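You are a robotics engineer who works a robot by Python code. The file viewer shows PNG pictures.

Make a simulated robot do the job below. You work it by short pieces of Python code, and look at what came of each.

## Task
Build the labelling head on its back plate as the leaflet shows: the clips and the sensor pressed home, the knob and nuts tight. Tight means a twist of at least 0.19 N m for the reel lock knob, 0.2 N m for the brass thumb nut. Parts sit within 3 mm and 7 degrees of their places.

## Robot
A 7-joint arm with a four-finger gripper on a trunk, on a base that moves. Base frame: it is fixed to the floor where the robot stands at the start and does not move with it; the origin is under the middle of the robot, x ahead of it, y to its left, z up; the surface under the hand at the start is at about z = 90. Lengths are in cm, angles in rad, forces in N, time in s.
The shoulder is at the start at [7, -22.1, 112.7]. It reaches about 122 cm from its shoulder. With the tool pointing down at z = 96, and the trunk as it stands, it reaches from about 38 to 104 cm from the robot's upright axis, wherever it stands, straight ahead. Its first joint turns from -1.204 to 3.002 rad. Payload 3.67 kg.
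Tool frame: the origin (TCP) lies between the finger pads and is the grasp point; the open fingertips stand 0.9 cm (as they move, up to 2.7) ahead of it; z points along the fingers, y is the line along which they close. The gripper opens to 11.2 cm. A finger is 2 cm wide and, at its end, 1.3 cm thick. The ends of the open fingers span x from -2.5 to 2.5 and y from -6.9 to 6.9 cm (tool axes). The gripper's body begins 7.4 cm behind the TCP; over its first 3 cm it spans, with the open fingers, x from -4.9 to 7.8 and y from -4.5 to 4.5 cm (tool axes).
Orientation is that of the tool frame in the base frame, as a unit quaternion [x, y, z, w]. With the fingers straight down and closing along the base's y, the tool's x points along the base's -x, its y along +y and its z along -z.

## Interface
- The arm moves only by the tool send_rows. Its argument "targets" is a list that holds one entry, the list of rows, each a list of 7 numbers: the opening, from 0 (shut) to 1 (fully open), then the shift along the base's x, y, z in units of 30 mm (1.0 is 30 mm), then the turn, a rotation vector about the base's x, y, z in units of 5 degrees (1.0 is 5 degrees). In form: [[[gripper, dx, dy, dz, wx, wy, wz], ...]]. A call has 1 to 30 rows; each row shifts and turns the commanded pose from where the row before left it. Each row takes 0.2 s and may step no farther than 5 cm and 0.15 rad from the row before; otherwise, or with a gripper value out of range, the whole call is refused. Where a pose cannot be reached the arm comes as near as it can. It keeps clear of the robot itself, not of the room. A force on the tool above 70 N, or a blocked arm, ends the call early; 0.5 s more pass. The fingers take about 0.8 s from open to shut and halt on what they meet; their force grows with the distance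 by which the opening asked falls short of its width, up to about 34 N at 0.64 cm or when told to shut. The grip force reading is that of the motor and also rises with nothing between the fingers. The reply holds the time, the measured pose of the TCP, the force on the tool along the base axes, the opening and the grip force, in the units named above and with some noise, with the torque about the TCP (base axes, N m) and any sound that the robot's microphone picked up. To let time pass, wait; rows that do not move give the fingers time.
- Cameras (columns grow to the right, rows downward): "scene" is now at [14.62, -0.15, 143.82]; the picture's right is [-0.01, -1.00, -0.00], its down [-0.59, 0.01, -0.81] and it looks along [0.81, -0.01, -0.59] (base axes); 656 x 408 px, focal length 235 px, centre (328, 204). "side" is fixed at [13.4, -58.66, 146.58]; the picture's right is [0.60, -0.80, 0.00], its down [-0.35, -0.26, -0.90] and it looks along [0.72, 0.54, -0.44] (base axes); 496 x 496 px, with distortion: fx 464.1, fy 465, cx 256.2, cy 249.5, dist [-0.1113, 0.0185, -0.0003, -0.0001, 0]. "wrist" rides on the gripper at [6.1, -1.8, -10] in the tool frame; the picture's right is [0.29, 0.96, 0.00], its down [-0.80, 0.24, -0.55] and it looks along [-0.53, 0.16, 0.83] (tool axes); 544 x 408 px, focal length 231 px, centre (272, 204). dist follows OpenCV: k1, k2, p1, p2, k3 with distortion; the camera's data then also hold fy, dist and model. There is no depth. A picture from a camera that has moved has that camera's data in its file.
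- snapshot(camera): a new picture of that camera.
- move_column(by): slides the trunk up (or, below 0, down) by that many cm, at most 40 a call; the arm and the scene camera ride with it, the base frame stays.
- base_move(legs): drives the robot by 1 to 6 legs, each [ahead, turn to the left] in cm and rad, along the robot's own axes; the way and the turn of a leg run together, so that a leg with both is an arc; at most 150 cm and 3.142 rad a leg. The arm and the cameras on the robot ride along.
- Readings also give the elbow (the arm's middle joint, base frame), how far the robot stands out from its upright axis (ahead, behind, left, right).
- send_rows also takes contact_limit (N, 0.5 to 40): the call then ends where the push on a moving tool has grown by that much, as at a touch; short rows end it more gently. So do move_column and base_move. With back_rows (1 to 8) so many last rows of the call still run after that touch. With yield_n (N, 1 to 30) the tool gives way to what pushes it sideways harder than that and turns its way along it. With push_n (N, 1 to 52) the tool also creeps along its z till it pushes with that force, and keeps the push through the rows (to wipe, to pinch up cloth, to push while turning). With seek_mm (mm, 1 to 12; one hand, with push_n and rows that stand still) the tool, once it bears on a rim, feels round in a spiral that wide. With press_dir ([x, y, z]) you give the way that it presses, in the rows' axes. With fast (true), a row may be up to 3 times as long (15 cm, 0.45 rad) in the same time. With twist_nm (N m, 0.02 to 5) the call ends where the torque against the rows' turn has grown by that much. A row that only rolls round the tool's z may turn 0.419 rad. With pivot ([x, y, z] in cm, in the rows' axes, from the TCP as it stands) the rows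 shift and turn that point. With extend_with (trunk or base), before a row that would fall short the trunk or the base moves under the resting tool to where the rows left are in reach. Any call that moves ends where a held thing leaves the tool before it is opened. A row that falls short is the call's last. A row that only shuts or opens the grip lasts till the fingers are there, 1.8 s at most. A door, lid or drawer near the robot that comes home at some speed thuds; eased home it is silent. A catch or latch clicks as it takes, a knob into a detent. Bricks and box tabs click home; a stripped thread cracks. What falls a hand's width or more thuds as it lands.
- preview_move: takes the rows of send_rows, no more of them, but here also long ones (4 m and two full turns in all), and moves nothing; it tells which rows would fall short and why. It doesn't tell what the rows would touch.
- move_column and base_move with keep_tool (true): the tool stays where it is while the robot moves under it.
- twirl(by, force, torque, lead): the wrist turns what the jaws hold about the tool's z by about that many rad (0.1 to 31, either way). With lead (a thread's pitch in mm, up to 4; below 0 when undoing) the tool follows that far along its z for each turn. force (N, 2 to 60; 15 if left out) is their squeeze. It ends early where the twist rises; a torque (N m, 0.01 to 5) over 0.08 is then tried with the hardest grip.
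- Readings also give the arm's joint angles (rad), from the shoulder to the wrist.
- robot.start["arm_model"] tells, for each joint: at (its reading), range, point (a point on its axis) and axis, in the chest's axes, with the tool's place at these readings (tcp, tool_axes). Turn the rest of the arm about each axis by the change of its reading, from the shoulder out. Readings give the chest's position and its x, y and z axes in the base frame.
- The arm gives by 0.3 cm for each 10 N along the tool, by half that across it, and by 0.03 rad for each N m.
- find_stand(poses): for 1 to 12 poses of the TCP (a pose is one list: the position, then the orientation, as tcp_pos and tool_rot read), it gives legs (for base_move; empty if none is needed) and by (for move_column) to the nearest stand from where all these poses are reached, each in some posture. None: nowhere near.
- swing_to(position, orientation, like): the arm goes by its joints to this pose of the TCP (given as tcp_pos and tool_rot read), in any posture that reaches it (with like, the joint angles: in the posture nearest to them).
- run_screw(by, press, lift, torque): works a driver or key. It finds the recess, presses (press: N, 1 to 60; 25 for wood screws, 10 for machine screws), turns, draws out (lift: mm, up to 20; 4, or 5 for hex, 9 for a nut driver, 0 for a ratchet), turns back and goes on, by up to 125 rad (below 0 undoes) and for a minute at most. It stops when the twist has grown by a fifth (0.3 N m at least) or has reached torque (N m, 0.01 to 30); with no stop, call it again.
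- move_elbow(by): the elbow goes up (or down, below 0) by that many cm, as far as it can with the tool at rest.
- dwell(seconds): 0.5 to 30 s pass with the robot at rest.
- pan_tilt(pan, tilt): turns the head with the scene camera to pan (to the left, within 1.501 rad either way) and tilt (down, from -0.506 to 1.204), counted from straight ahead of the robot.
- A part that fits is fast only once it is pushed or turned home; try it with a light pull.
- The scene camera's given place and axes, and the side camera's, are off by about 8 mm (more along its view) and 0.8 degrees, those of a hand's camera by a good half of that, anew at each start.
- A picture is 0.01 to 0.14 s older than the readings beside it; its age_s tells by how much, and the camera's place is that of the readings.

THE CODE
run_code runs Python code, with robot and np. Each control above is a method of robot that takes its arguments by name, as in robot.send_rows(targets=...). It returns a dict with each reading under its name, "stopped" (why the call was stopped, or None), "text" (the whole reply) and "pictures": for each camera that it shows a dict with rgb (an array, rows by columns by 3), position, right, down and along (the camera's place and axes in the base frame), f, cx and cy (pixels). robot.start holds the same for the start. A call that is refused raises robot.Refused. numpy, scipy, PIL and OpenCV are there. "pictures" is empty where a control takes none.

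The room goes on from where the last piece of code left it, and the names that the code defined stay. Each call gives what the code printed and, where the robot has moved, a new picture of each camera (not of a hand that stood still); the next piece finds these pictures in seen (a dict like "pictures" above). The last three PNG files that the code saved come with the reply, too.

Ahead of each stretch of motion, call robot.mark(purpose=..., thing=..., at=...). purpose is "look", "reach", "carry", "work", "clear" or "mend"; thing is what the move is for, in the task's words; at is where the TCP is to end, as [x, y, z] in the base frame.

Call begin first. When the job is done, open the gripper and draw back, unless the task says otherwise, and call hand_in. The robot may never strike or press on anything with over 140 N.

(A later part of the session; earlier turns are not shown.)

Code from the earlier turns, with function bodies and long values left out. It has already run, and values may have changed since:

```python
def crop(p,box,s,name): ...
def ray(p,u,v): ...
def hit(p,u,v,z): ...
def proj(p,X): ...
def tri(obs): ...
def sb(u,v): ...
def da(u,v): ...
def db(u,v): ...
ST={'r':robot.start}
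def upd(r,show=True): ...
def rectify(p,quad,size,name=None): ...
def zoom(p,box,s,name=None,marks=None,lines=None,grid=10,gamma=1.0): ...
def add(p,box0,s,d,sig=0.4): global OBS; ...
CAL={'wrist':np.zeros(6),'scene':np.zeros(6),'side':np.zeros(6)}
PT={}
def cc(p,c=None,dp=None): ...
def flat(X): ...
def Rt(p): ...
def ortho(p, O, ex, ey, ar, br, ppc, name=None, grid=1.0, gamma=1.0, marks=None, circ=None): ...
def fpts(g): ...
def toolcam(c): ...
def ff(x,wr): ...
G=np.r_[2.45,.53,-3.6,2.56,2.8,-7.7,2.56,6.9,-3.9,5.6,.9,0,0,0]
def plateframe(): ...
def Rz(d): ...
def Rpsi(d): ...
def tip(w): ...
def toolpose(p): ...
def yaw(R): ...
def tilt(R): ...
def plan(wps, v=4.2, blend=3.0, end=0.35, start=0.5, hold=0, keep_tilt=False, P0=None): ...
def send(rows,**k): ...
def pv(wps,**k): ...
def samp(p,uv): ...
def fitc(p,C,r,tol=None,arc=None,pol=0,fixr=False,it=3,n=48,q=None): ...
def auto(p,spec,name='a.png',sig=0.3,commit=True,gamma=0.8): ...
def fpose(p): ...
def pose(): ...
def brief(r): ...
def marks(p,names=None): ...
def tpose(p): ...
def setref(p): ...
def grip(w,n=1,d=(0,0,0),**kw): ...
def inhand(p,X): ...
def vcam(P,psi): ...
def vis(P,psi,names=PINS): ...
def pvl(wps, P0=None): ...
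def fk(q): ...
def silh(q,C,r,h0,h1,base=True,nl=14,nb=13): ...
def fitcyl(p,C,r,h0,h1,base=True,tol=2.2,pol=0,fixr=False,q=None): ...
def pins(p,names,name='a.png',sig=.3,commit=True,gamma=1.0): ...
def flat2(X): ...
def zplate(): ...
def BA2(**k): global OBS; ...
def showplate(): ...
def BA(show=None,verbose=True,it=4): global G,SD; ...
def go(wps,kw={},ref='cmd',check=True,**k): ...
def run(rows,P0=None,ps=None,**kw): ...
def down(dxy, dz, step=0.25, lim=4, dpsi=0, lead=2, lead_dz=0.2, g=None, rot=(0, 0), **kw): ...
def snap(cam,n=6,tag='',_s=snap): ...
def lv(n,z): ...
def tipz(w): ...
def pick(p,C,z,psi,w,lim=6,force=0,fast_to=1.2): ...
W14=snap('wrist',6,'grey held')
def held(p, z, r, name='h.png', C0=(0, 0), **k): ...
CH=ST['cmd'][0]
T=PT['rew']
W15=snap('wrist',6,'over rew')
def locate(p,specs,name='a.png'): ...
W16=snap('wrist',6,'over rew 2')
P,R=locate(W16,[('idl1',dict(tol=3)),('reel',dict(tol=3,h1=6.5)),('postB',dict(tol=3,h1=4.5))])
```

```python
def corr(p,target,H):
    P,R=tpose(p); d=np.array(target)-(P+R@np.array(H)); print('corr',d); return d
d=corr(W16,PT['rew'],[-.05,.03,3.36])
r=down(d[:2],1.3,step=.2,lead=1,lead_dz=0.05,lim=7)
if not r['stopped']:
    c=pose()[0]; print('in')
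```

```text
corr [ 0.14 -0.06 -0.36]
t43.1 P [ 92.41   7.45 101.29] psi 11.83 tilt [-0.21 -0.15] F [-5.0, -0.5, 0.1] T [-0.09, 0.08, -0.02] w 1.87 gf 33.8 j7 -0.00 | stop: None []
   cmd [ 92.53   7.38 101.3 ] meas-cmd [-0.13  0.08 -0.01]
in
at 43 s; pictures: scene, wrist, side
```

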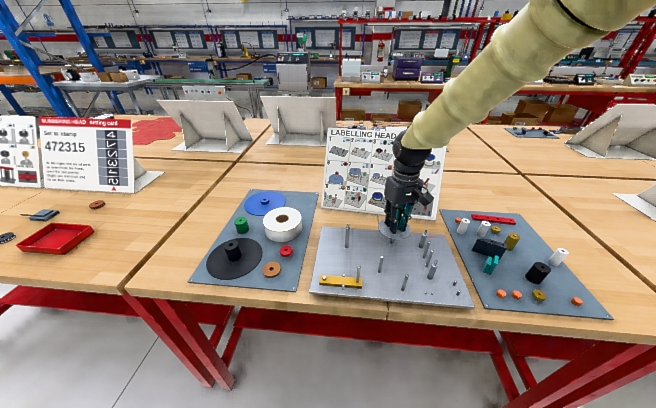

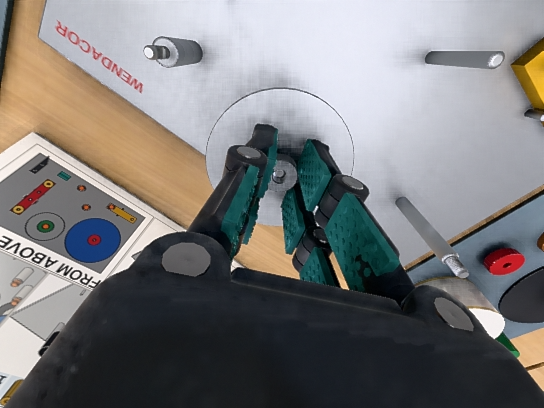

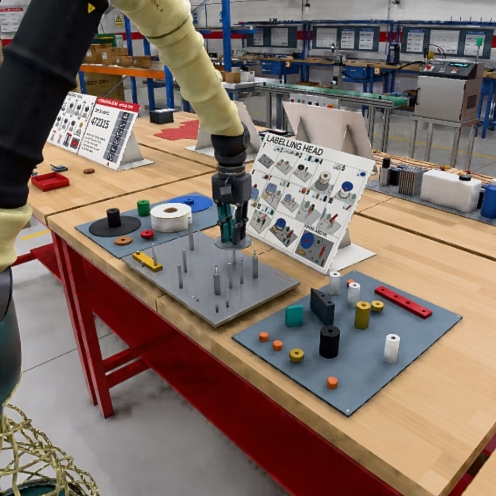

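```python
def slide(dxy,dz,lim=7,slow=0.7,step=.5):
    g=ST['g'];n=int(np.ceil((dz-slow)/step))
    rows=[[g,dxy[0]/3*(k==0),dxy[1]/3*(k==0),-(dz-slow)/n/3,0,0,0] for k in range(n)]+[[g,0,0,-slow/4/3,0,0,0]]*4+[[g,0,0,0,0,0,0]]*2
    return run(rows,contact_limit=lim)
r=slide((-0.11,0.0),5.85)
```

```text
t46.7 P [92.4   7.52 95.6 ] psi 11.78 tilt [-0.01 -0.08] F [-1.0, -0.7, 2.6] T [0.02, 0.05, -0.01] w 1.87 gf 33.4 j7 0.01 | stop: None ['mean force: [-0.71, -1.12, 2.52]']
   cmd [92.42  7.38 95.45] meas-cmd [-0.02  0.14  0.15]
at 47 s; pictures: scene, wrist, side
```

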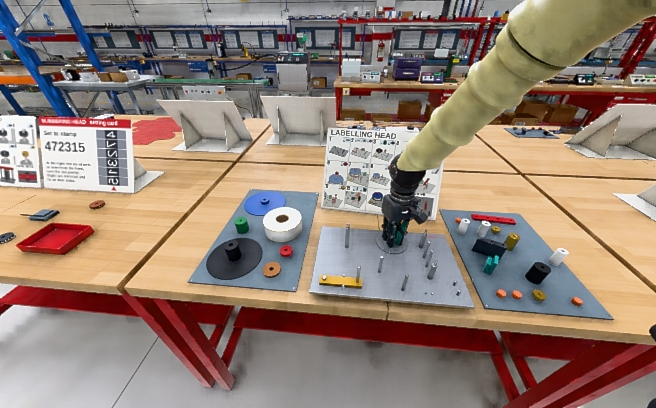

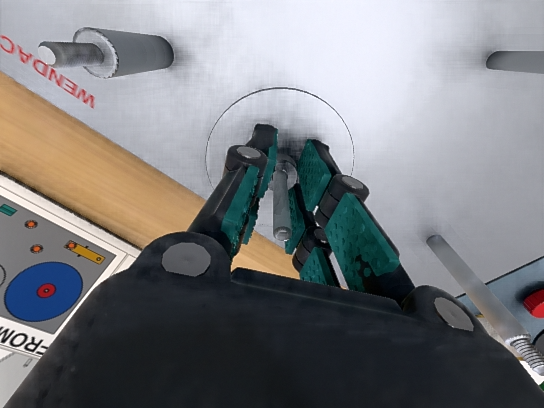

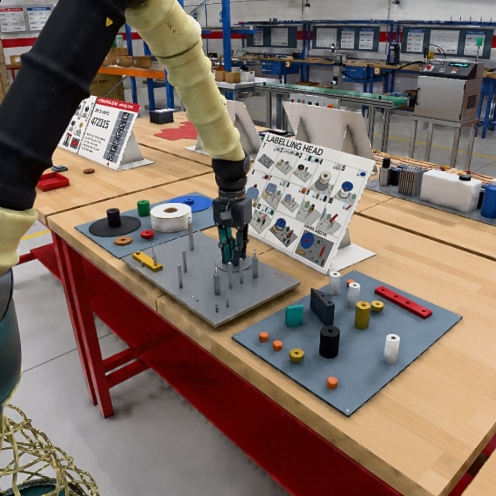

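```python
robot.mark(purpose='clear',thing='grey rewind flange',at=[92.4,7.4,104])
r=grip(3.2)
c=ST['cmd'][0];g=PT['washer']
robot.mark(purpose='reach',thing='brown friction washer',at=[g[0],g[1],93.2])
r=go([([c[0],c[1],106.5],12,3.6),([88,28,107],40,6),([g[0],g[1],102],57,6.0),([g[0],g[1],97],57,6.0)],blend=[3,6,2],hold=1,end=.25)
W17=snap('wrist',6,'pre washer'); zoom(W17,(0,0,544,310),2.8,'a.png',marks=marks(W17),grid=20)
for ps in (0,20,40,57): vis([91.9,21.4,104.7],ps)
```

```text
t47.6 P [92.24  7.38 95.49] psi 11.82 tilt [-0.07  0.03] F [0.9, 0.2, 0.6] T [-0.02, -0.02, -0.01] w 3.26 gf 0.0 j7 0.01 | stop: None ['mean force: [-0.3, -0.42, 0.97]']
   cmd [92.42  7.38 95.45] meas-cmd [-0.18  0.01  0.04]
t51.3 P [86.47 43.48 96.85] psi 56.90 tilt [-0.04  0.  ] F [-0.1, -0.5, -0.5] T [0.03, 0.02, 0.0] w 5.95 gf 0.2 j7 -0.16 | stop: None []
   cmd [86.46 43.5  97.  ] meas-cmd [ 0.01 -0.02 -0.15]
[91.9, 21.4, 104.7] 0 {'piv': (436, 5), 'reel': (280, 166), 'rew': (75, 98), 'pBL': (305, 220)}
[91.9, 21.4, 104.7] 20 {'piv': (445, 75), 'stopB': (395, 34), 'reel': (280, 166), 'rew': (74, 12), 'pFL': (481, 77), 'pBL': (271, 223)}
[91.9, 21.4, 104.7] 40 {'piv': (432, 135), 'stopF': (448, 68), 'stopB': (406, 85), 'reel': (280, 166), 'pFL': (454, 147), 'pBL': (239, 217)}
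[91.9, 21.4, 104.7] 57 {'piv': (410, 175), 'stopF': (438, 122), 'stopB': (402, 125), 'reel': (280, 166), 'pFL': (422, 191), 'pBL': (212, 205)}
at 51 s; pictures: scene, wrist, side, a.png
```

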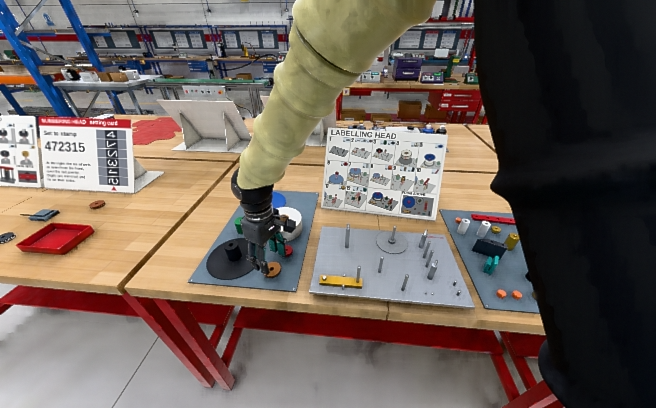

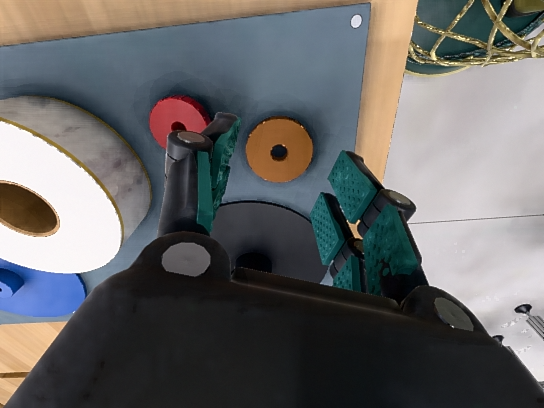

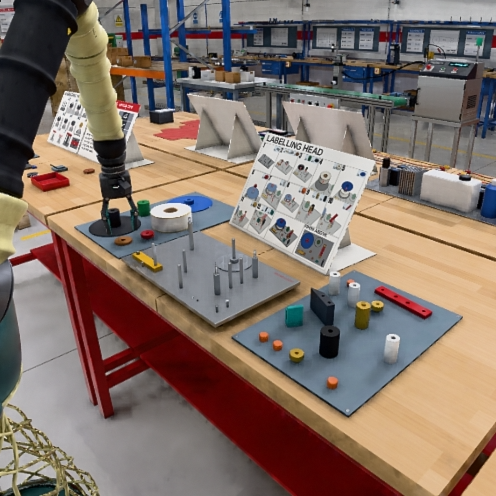

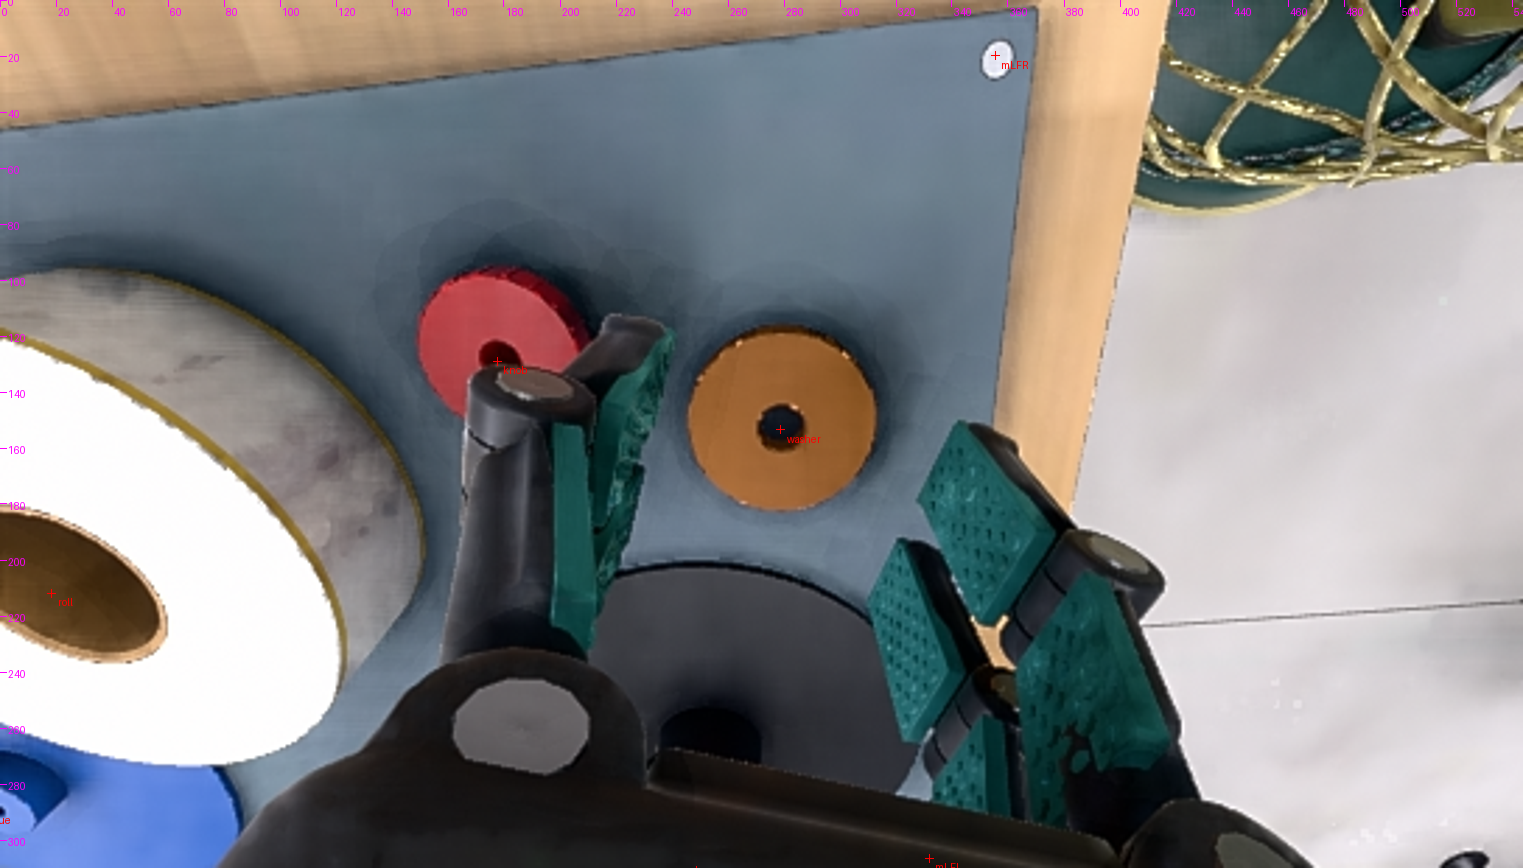

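```python
o=auto(W17,dict(washer=dict(r=2.45,tol=.2),mLFR=dict(r=.45,pol=-1,tol=.25),roll=dict(r=2.05,tol=.25,pol=1,arc=(30,200),sig=.5),knob=dict(r=1.8,tol=.2,arc=(250,380),fixr=True,sig=.7)),'a.png',sig=.25)
BA(show=W17['id'],it=2)
for n in 'washer knob roll'.split(): print(n,PT[n],SD[n])
o=auto(W17,dict(washer=dict(r=.63,pol=1),roll=dict(r=6.2,tol=.3,pol=-1,arc=(110,230))),'b.png',commit=False)
print(tpose(W17)[0],ST['r']['joint angles'],ST['r']['elbow'])
def pick(p,C,z,psi,w,gain=.5,v=2.0):
    P=tpose(p)[0];c=ST['cmd'][0];e=np.r_[(P-c)[:2]*gain,0];print('meas-chain',P-c)
    C=np.r_[C[:2],0]-e
    return go([([C[0],C[1],max(z+1.5,c[2]-1.5)],psi,w),([C[0],C[1],z],psi,w)],v=v,blend=.6,end=0.22)
r=pick(W17,PT['washer'],93.25,57,6.0)
r=grip(0,n=2)
W18=snap('wrist',6,'washer held'); zoom(W18,(100,0,544,310),3.4,'a.png',marks=marks(W18),grid=20)
```

```text
washer C [86.42 43.48 91.1 ] r 2.435 e 0.14 d [-0.05 -0.02]
mLFR C [80.12 37.29 90.21] r 0.295 e 0.05 d [-0.04  0.08]
roll C [103.28  41.18  95.18] r 2.171 e 0.31 d [-0.14  0.02]
knob C [92.27 39.7  92.04] r 1.800 e 0.30 d [-0.04 -0.02]
wrist [-0.41  0.21 -0.43] [-0.08 -0.12 -0.44] delta [0.02 0.04 0.15] last step 0.006
31 wrist pre washer n 4 rms 0.13 dp [ 0.03 -0.02  0.04] [ 0.   -0.01 -0.01] []
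washer [86.45 43.48 91.09] [0.06 0.08 0.15]
knob [92.31 39.69 92.05] [0.07 0.08 0.15]
roll [103.41  41.18  95.16] [0.07 0.08 0.15]
washer C [86.47 43.48 91.09] r 0.640 e 0.16 d [ 0.02 -0.  ]
roll C [103.25  41.14  95.16] r 6.128 e 0.19 d [-0.17 -0.04]
[86.5  43.46 96.9 ] [2.569, -0.18, 0.646, 1.913, -0.33, -0.693, -0.164] [62.98, 19.71, 154.14]
meas-chain [ 0.04 -0.04 -0.1 ]
t52.8 P [86.51 43.57 93.16] psi 57.01 tilt [0.03 0.  ] F [-0.5, 0.9, 0.0] T [0.02, -0.01, 0.0] w 5.95 gf 0.1 j7 -0.16 | stop: None []
   cmd [86.43 43.5  93.25] meas-cmd [ 0.07  0.07 -0.09]
t54.2 P [86.66 43.59 93.16] psi 56.98 tilt [-0.04  0.1 ] F [0.7, 0.3, 0.3] T [0.0, -0.02, 0.01] w 4.77 gf 33.4 j7 -0.16 | stop: None ['mean force: [-0.06, 0.07, 0.55]']
   cmd [86.43 43.5  93.25] meas-cmd [ 0.22  0.08 -0.09]
at 54 s; pictures: scene, wrist, side, b.png, a.png
```

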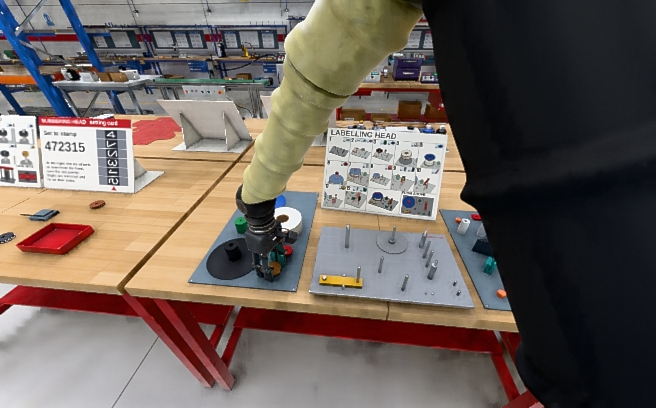

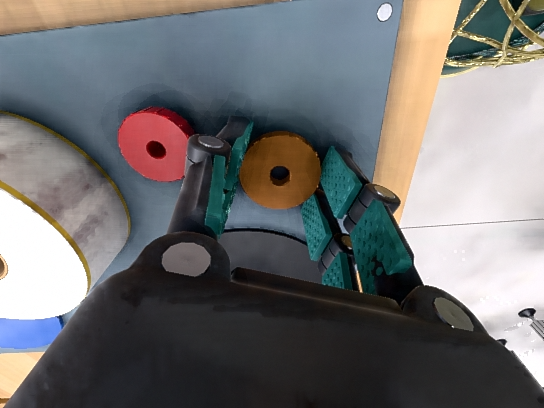

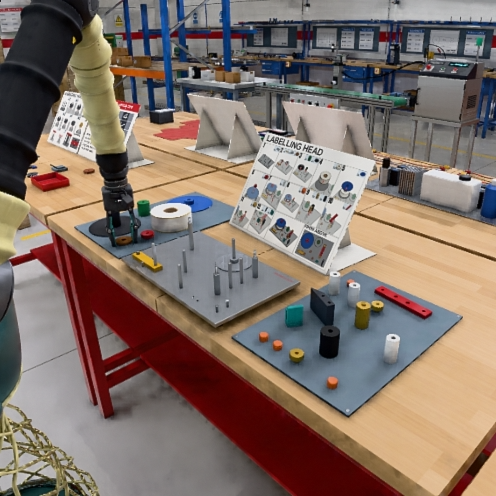

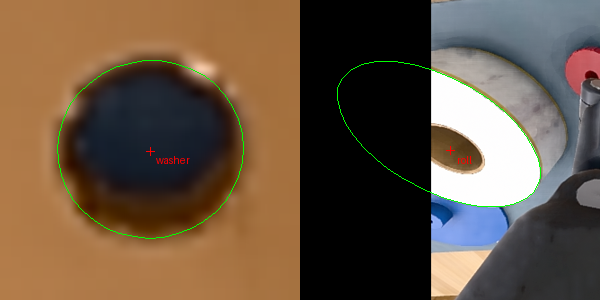

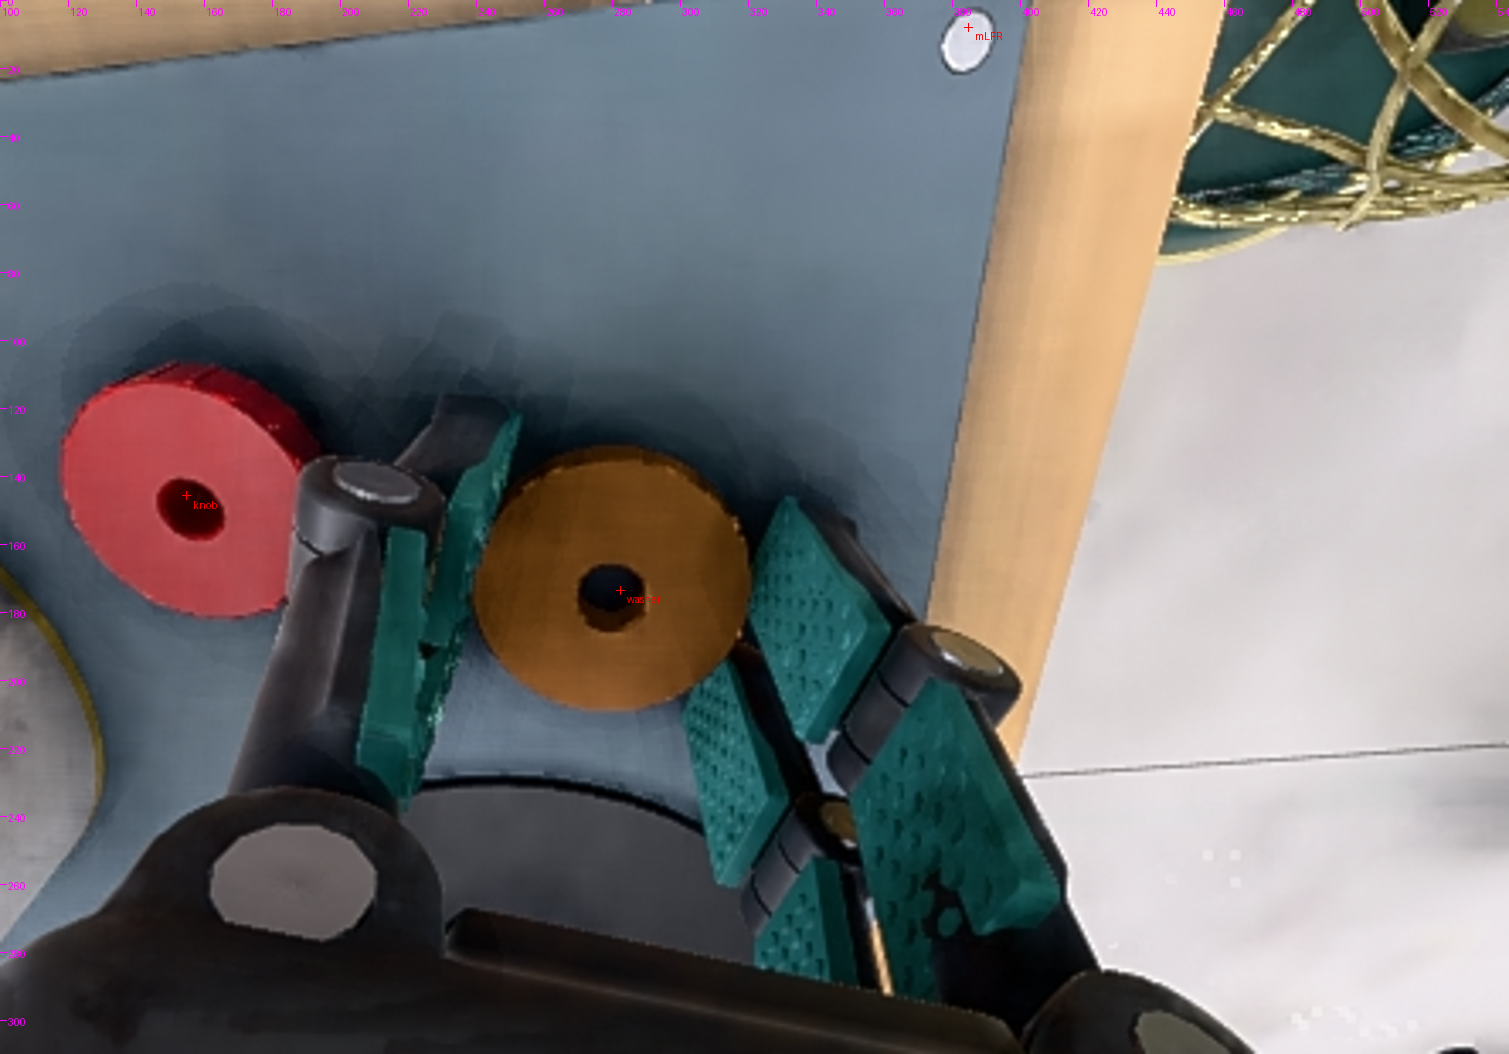

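```python
o=auto(W18,dict(mLFR=dict(r=.3,pol=-1,tol=.25),knob=dict(r=.47,pol=1,tol=.25)),'a.png',sig=.25)
BA(show=W18['id'],it=2);P,R=tpose(W18);print(P,ST['cmd'][0],W18['tcp'])
Hw=held(W18,P[2]-PT['washer'][2],.64,pol=1,name=None);held(W18,P[2]-PT['washer'][2],2.44,name=None,arc=(-80,80),tol=.15)
T=PT['reel'];c=ST['cmd'][0]
robot.mark(purpose='carry',thing='brown friction washer',at=[T[0],T[1],95.0])
r=go([([c[0],c[1],104],50,0),([90,29,107.5],22,0),([T[0],T[1],107],10,0),([T[0],T[1],104.6],10,0)],blend=[5,4,1.2],end=.18,hold=1)
W19=snap('wrist',6,'over reel'); zoom(W19,(0,0,544,310),2.8,'a.png',marks=marks(W19),grid=20)
```

```text
mLFR C [80.14 37.42 90.21] r 0.300 e 0.11 d [0.01 0.15]
knob C [92.37 39.92 92.05] r 0.493 e 0.09 d [0.06 0.22]
wrist [-0.41  0.21 -0.44] [-0.09 -0.11 -0.44] delta [0.02 0.04 0.16] last step 0.024
32 wrist washer held n 2 rms 0.71 dp [-0.02 -0.12 -0.04] [-0.02  0.01 -0.03] [('knob', [-0.2, -1.4])]
[86.64 43.46 93.12] [86.43 43.5  93.25] [86.61 43.57 93.3 ]
held [ 0.01 -0.    2.02] r 0.658 e 0.38
held [0.04 0.   2.02] r 2.445 e 0.13
t57.2 P [ 91.68  21.33 104.38] psi 10.16 tilt [-0.31 -0.17] F [0.1, 0.4, 0.0] T [-0.04, 0.0, -0.01] w 4.77 gf 34.4 j7 0.15 | stop: None []
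   cmd [ 91.88  21.43 104.6 ] meas-cmd [-0.2  -0.1  -0.22]
at 57 s; pictures: scene, wrist, side, a.png
```

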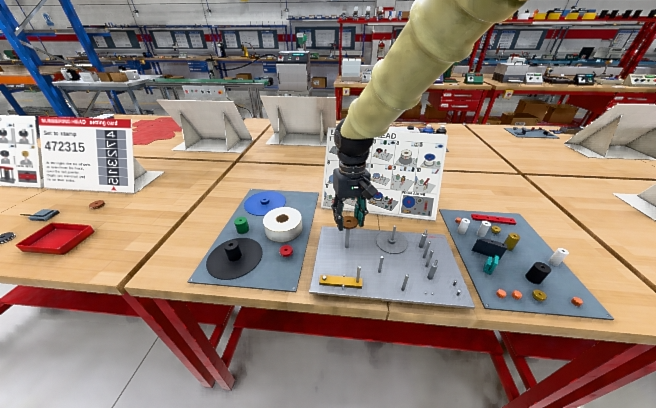

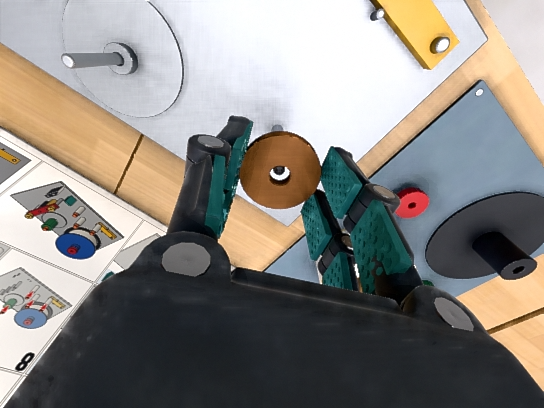

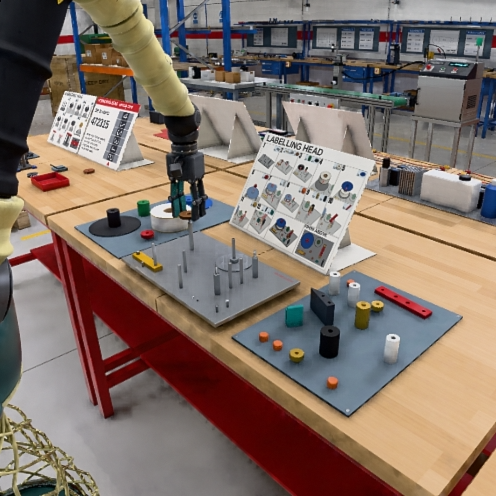

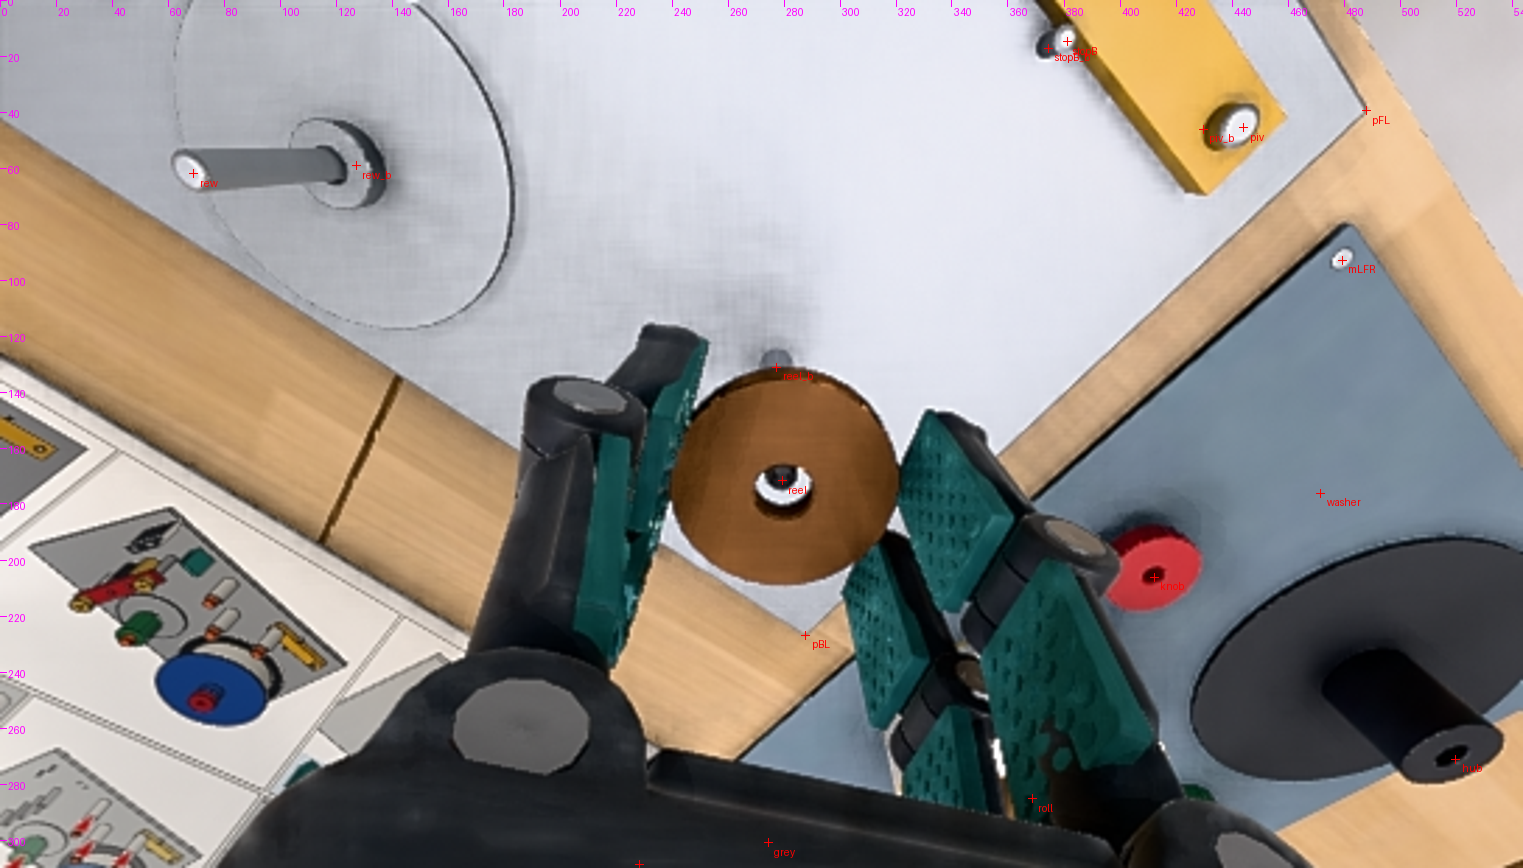

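```python
o=auto(W19,dict(rew=dict(r=.28,pol=-1,tol=.14),piv=dict(r=.38,pol=-1,tol=.14),stopB=dict(r=.2,pol=-1,tol=.12),mLFR=dict(r=.3,pol=-1,tol=.2),knob=dict(r=.47,pol=1,tol=.25),hub=dict(r=.65,pol=1,tol=.25,sig=.4)),'a.png',sig=.3)
pins(W19,[('reel',dict(h0=0.0,h1=0.3,fixr=True))],'b.png',sig=.4)
BA(show=W18['id'],it=3);P,R=tpose(W19);print(P,ST['cmd'][0],W19['tcp']);print(PT['knob'],PT['reel'])
held(W19,2.02,2.44,name=None,arc=(-80,80),tol=.15)
d=corr(W19,PT['reel'],[.02,0,2.85])
```

```text
rew C [92.37  7.38 98.68] r 0.283 e 0.10 d [-0.01 -0.06]
piv C [80.17 29.08 94.  ] r 0.373 e 0.10 d [ 0.01 -0.1 ]
stopB C [80.73 23.93 93.42] r 0.180 e 0.07 d [-0.04 -0.04]
mLFR C [80.11 37.26 90.21] r 0.294 e 0.10 d [-0.03 -0.04]
knob C [92.26 39.66 92.04] r 0.444 e 0.08 d [-0.06 -0.09]
hub C [92.28 54.64 95.7 ] r 0.593 e 0.15 d [-0.05 -0.36]
reel [91.83 21.39 92.1 ] r 0.590 e 0.04 d [-0.04 -0.04]
wrist [-0.41  0.2  -0.44] [-0.1  -0.11 -0.44] delta [0.02 0.05 0.15] last step 0.002
32 wrist washer held n 2 rms 0.05 dp [-0.03 -0.12 -0.06] [-0.02  0.01 -0.04] []
33 wrist over reel n 7 rms 0.06 dp [0.02 0.02 0.01] [ 0.05 -0.03 -0.  ] []
[ 91.7   21.36 104.4 ] [ 91.88  21.43 104.6 ] [ 91.72  21.42 104.58]
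[92.32 39.77 92.02] [ 91.87  21.43 101.22]
held [ 0.04 -0.    2.02] r 2.443 e 0.09
corr [ 0.2   0.08 -0.32]
at 57 s; pictures: a.png, b.png
```

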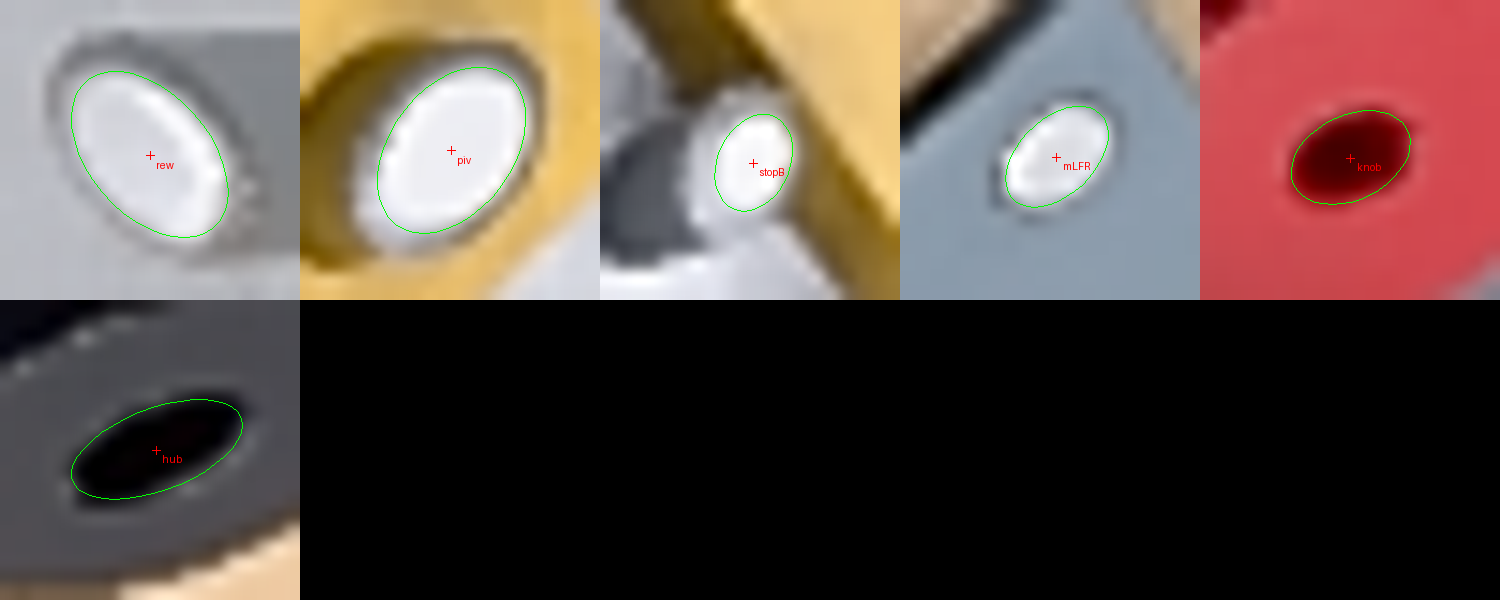

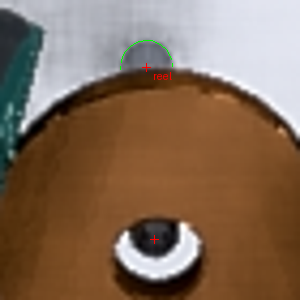

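```python
r=down(0.5*d[:2],2.8,step=.28,lead=1,lead_dz=0.1,lim=7)
W20=snap('wrist',6,'reel in'); zoom(W20,(200,100,360,240),7,'a.png',marks=marks(W20),grid=20)
```

```text
t59.8 P [ 91.85  21.58 102.51] psi 10.23 tilt [-0.22 -0.23] F [-0.9, -0.3, 0.1] T [-0.03, 0.01, 0.0] w 4.77 gf 33.7 j7 0.15 | stop: stopped in row 10: the force on the tool changed by as much as was asked; the commanded pose now lies on the row's line, as far along as the tool got ["stopped in row 10: the force on the tool changed by as much as was asked; the commanded pose now lies on the row's line, as far along as the tool got"]
at 60 s; pictures: scene, wrist, side, a.png
```

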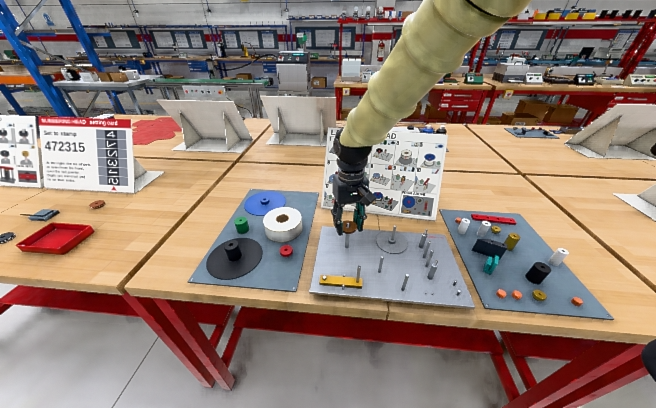

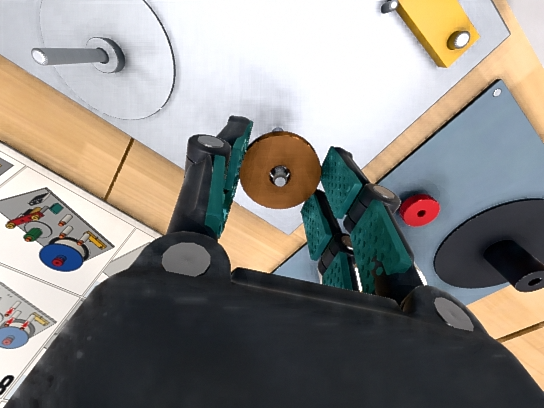

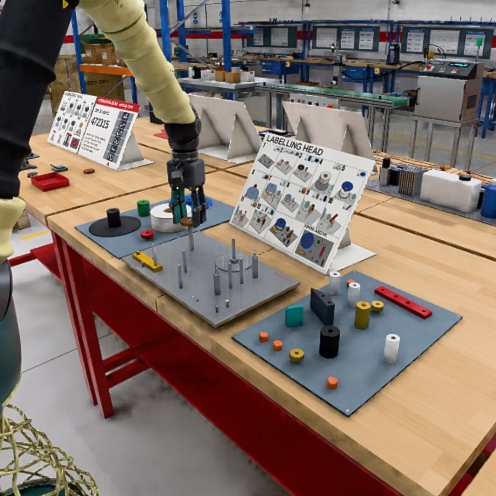

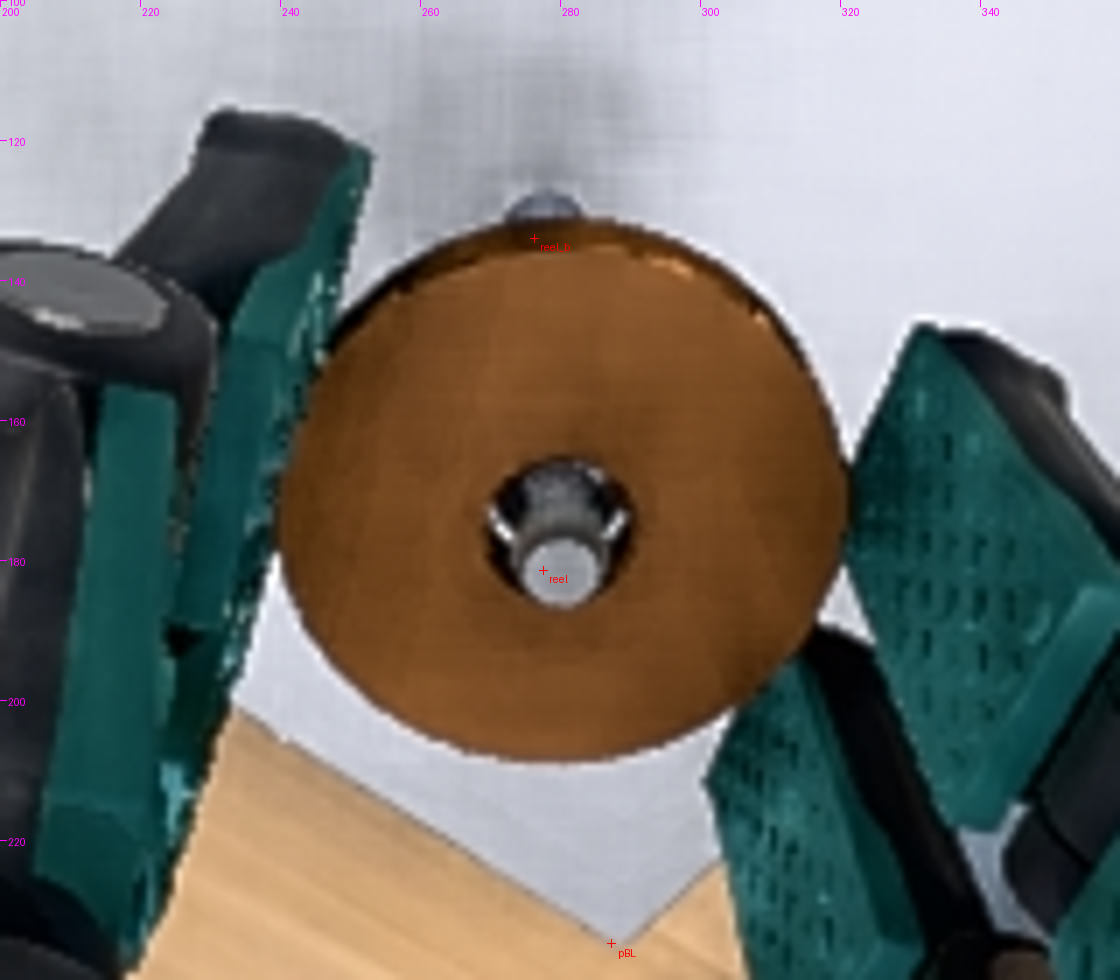

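```python
o=auto(W20,dict(rew=dict(r=.28,pol=-1,tol=.2),piv=dict(r=.38,pol=-1,tol=.2),mLFR=dict(r=.3,pol=-1,tol=.2),knob=dict(r=.47,pol=1,tol=.25),reel=dict(r=.3,pol=-1,tol=.15,C=PT['reel'],uv=(280,181.6))),'a.png',sig=.3)
BA(show=W20['id'],it=2);P,R=tpose(W20);print(P,W20['tcp'])
held(W20,2.02,2.44,name=None,arc=(-80,80),tol=.15);held(W20,2.02,.65,name='b.png',pol=1,tol=.1)
print(inhand(W20,PT['reel']),inhand(W20,lv('reel',99.7)))
d=corr(W20,lv('reel',99.7),[.02,0,2.85])
```

```text
rew C [92.33  7.51 98.71] r 0.278 e 0.11 d [-0.05  0.07]
piv C [80.08 29.28 93.92] r 0.369 e 0.15 d [-0.09  0.1 ]
mLFR C [80.04 37.41 90.23] r 0.283 e 0.09 d [-0.09  0.11]
knob C [92.25 39.87 92.02] r 0.451 e 0.15 d [-0.07  0.1 ]
reel C [ 91.83  21.58 101.22] r 0.305 e 0.09 d [-0.04  0.15]
wrist [-0.42  0.21 -0.42] [-0.11 -0.1  -0.44] delta [0.01 0.04 0.15] last step 0.017
34 wrist reel in n 5 rms 0.25 dp [ 0.06 -0.09 -0.03] [ 0.02 -0.01 -0.02] []
[ 91.92  21.48 102.48] [ 92.07  21.46 102.66]
held [ 0.03 -0.01  2.02] r 2.438 e 0.08
held [0.03 0.   2.02] r 0.678 e 0.10
[ 0.03 -0.02  1.27] [ 0.03 -0.01  2.78]
corr [-0.   -0.01  0.07]
at 60 s; pictures: a.png, b.png
```

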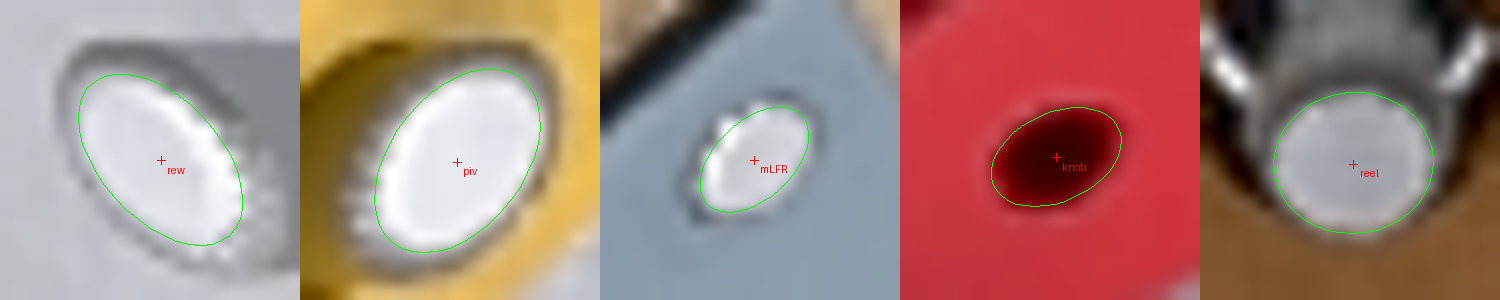

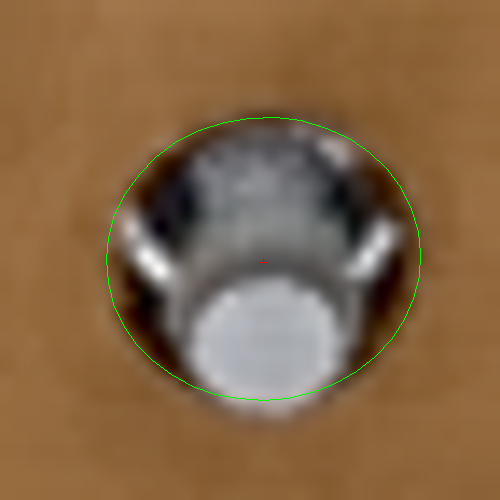

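```python
def seek(mm=2,push=8,n=3,**kw):
    return run([[ST['g'],0,0,0,0,0,0]]*n,push_n=push,seek_mm=mm,**kw)
r=seek(2,8)
```

```text
t72.8 P [91.86 21.65 94.96] psi 11.02 tilt [ 0.34 -0.02] F [-0.5, -3.8, 0.7] T [-0.08, 0.03, 0.03] w 4.77 gf 33.7 j7 0.15 | stop: stopped in row 3: it sank and bears again, or is held from two sides; the commanded pose is now the measured one ['mean force: [-0.16, -0.68, 3.81]', 'the tool went since the first touch: [-0.05, 0.03, 0.0]', 'stopped in row 3: it sank and bears again, or is held from two sides; the commanded pose is now the measured one']
at 73 s; pictures: scene, wrist, side
```

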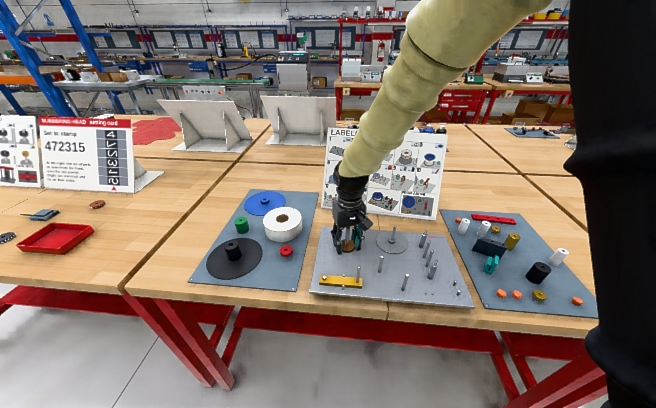

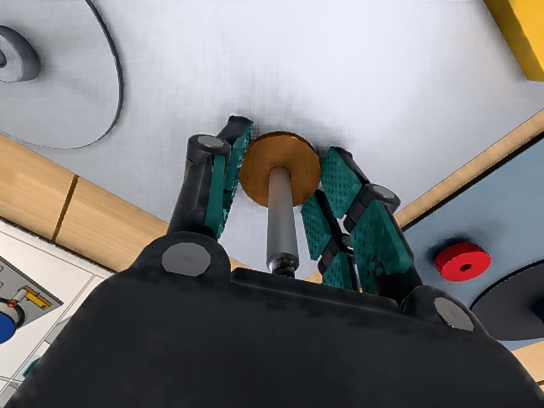

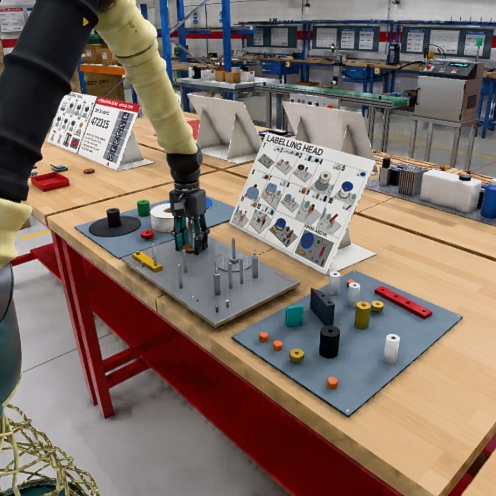

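```python
robot.mark(purpose='clear',thing='brown friction washer',at=[91.9,21.5,105])
r=grip(5.8)
c=ST['cmd'][0];g=PT['green'];print(c,r['tcp_pos'])
robot.mark(purpose='reach',thing='green rewind core',at=[g[0],g[1],94.35])
r=go([([c[0],c[1],107],11,5.8),([100,43,107],14,5.6),([g[0],g[1],104],15,5.4),([g[0],g[1],99.5],15,5.4)],blend=[2.5,6,2],hold=1,end=.25)
W21=snap('wrist',6,'pre green'); zoom(W21,(0,0,544,310),2.8,'a.png',marks=marks(W21),grid=20)
```

```text
t73.3 P [91.86 21.6  95.04] psi 10.95 tilt [0.33 0.04] F [-0.2, -0.6, 0.3] T [0.0, 0.0, 0.03] w 5.8 gf 0.4 j7 0.15 | stop: None ['mean force: [0.04, -1.25, 0.28]']
   cmd [91.86 21.65 94.96] meas-cmd [ 0.   -0.05  0.08]
[91.86 21.65 94.96] [92.05, 21.51, 95.1]
t76.9 P [104.53  55.2   99.59] psi 15.07 tilt [-0.16 -0.09] F [-0.4, -0.3, 0.4] T [0.02, -0.01, 0.02] w 5.41 gf 0.1 j7 0.56 | stop: None []
   cmd [104.34  55.09  99.5 ] meas-cmd [0.18 0.11 0.09]
at 77 s; pictures: scene, wrist, side, a.png
```

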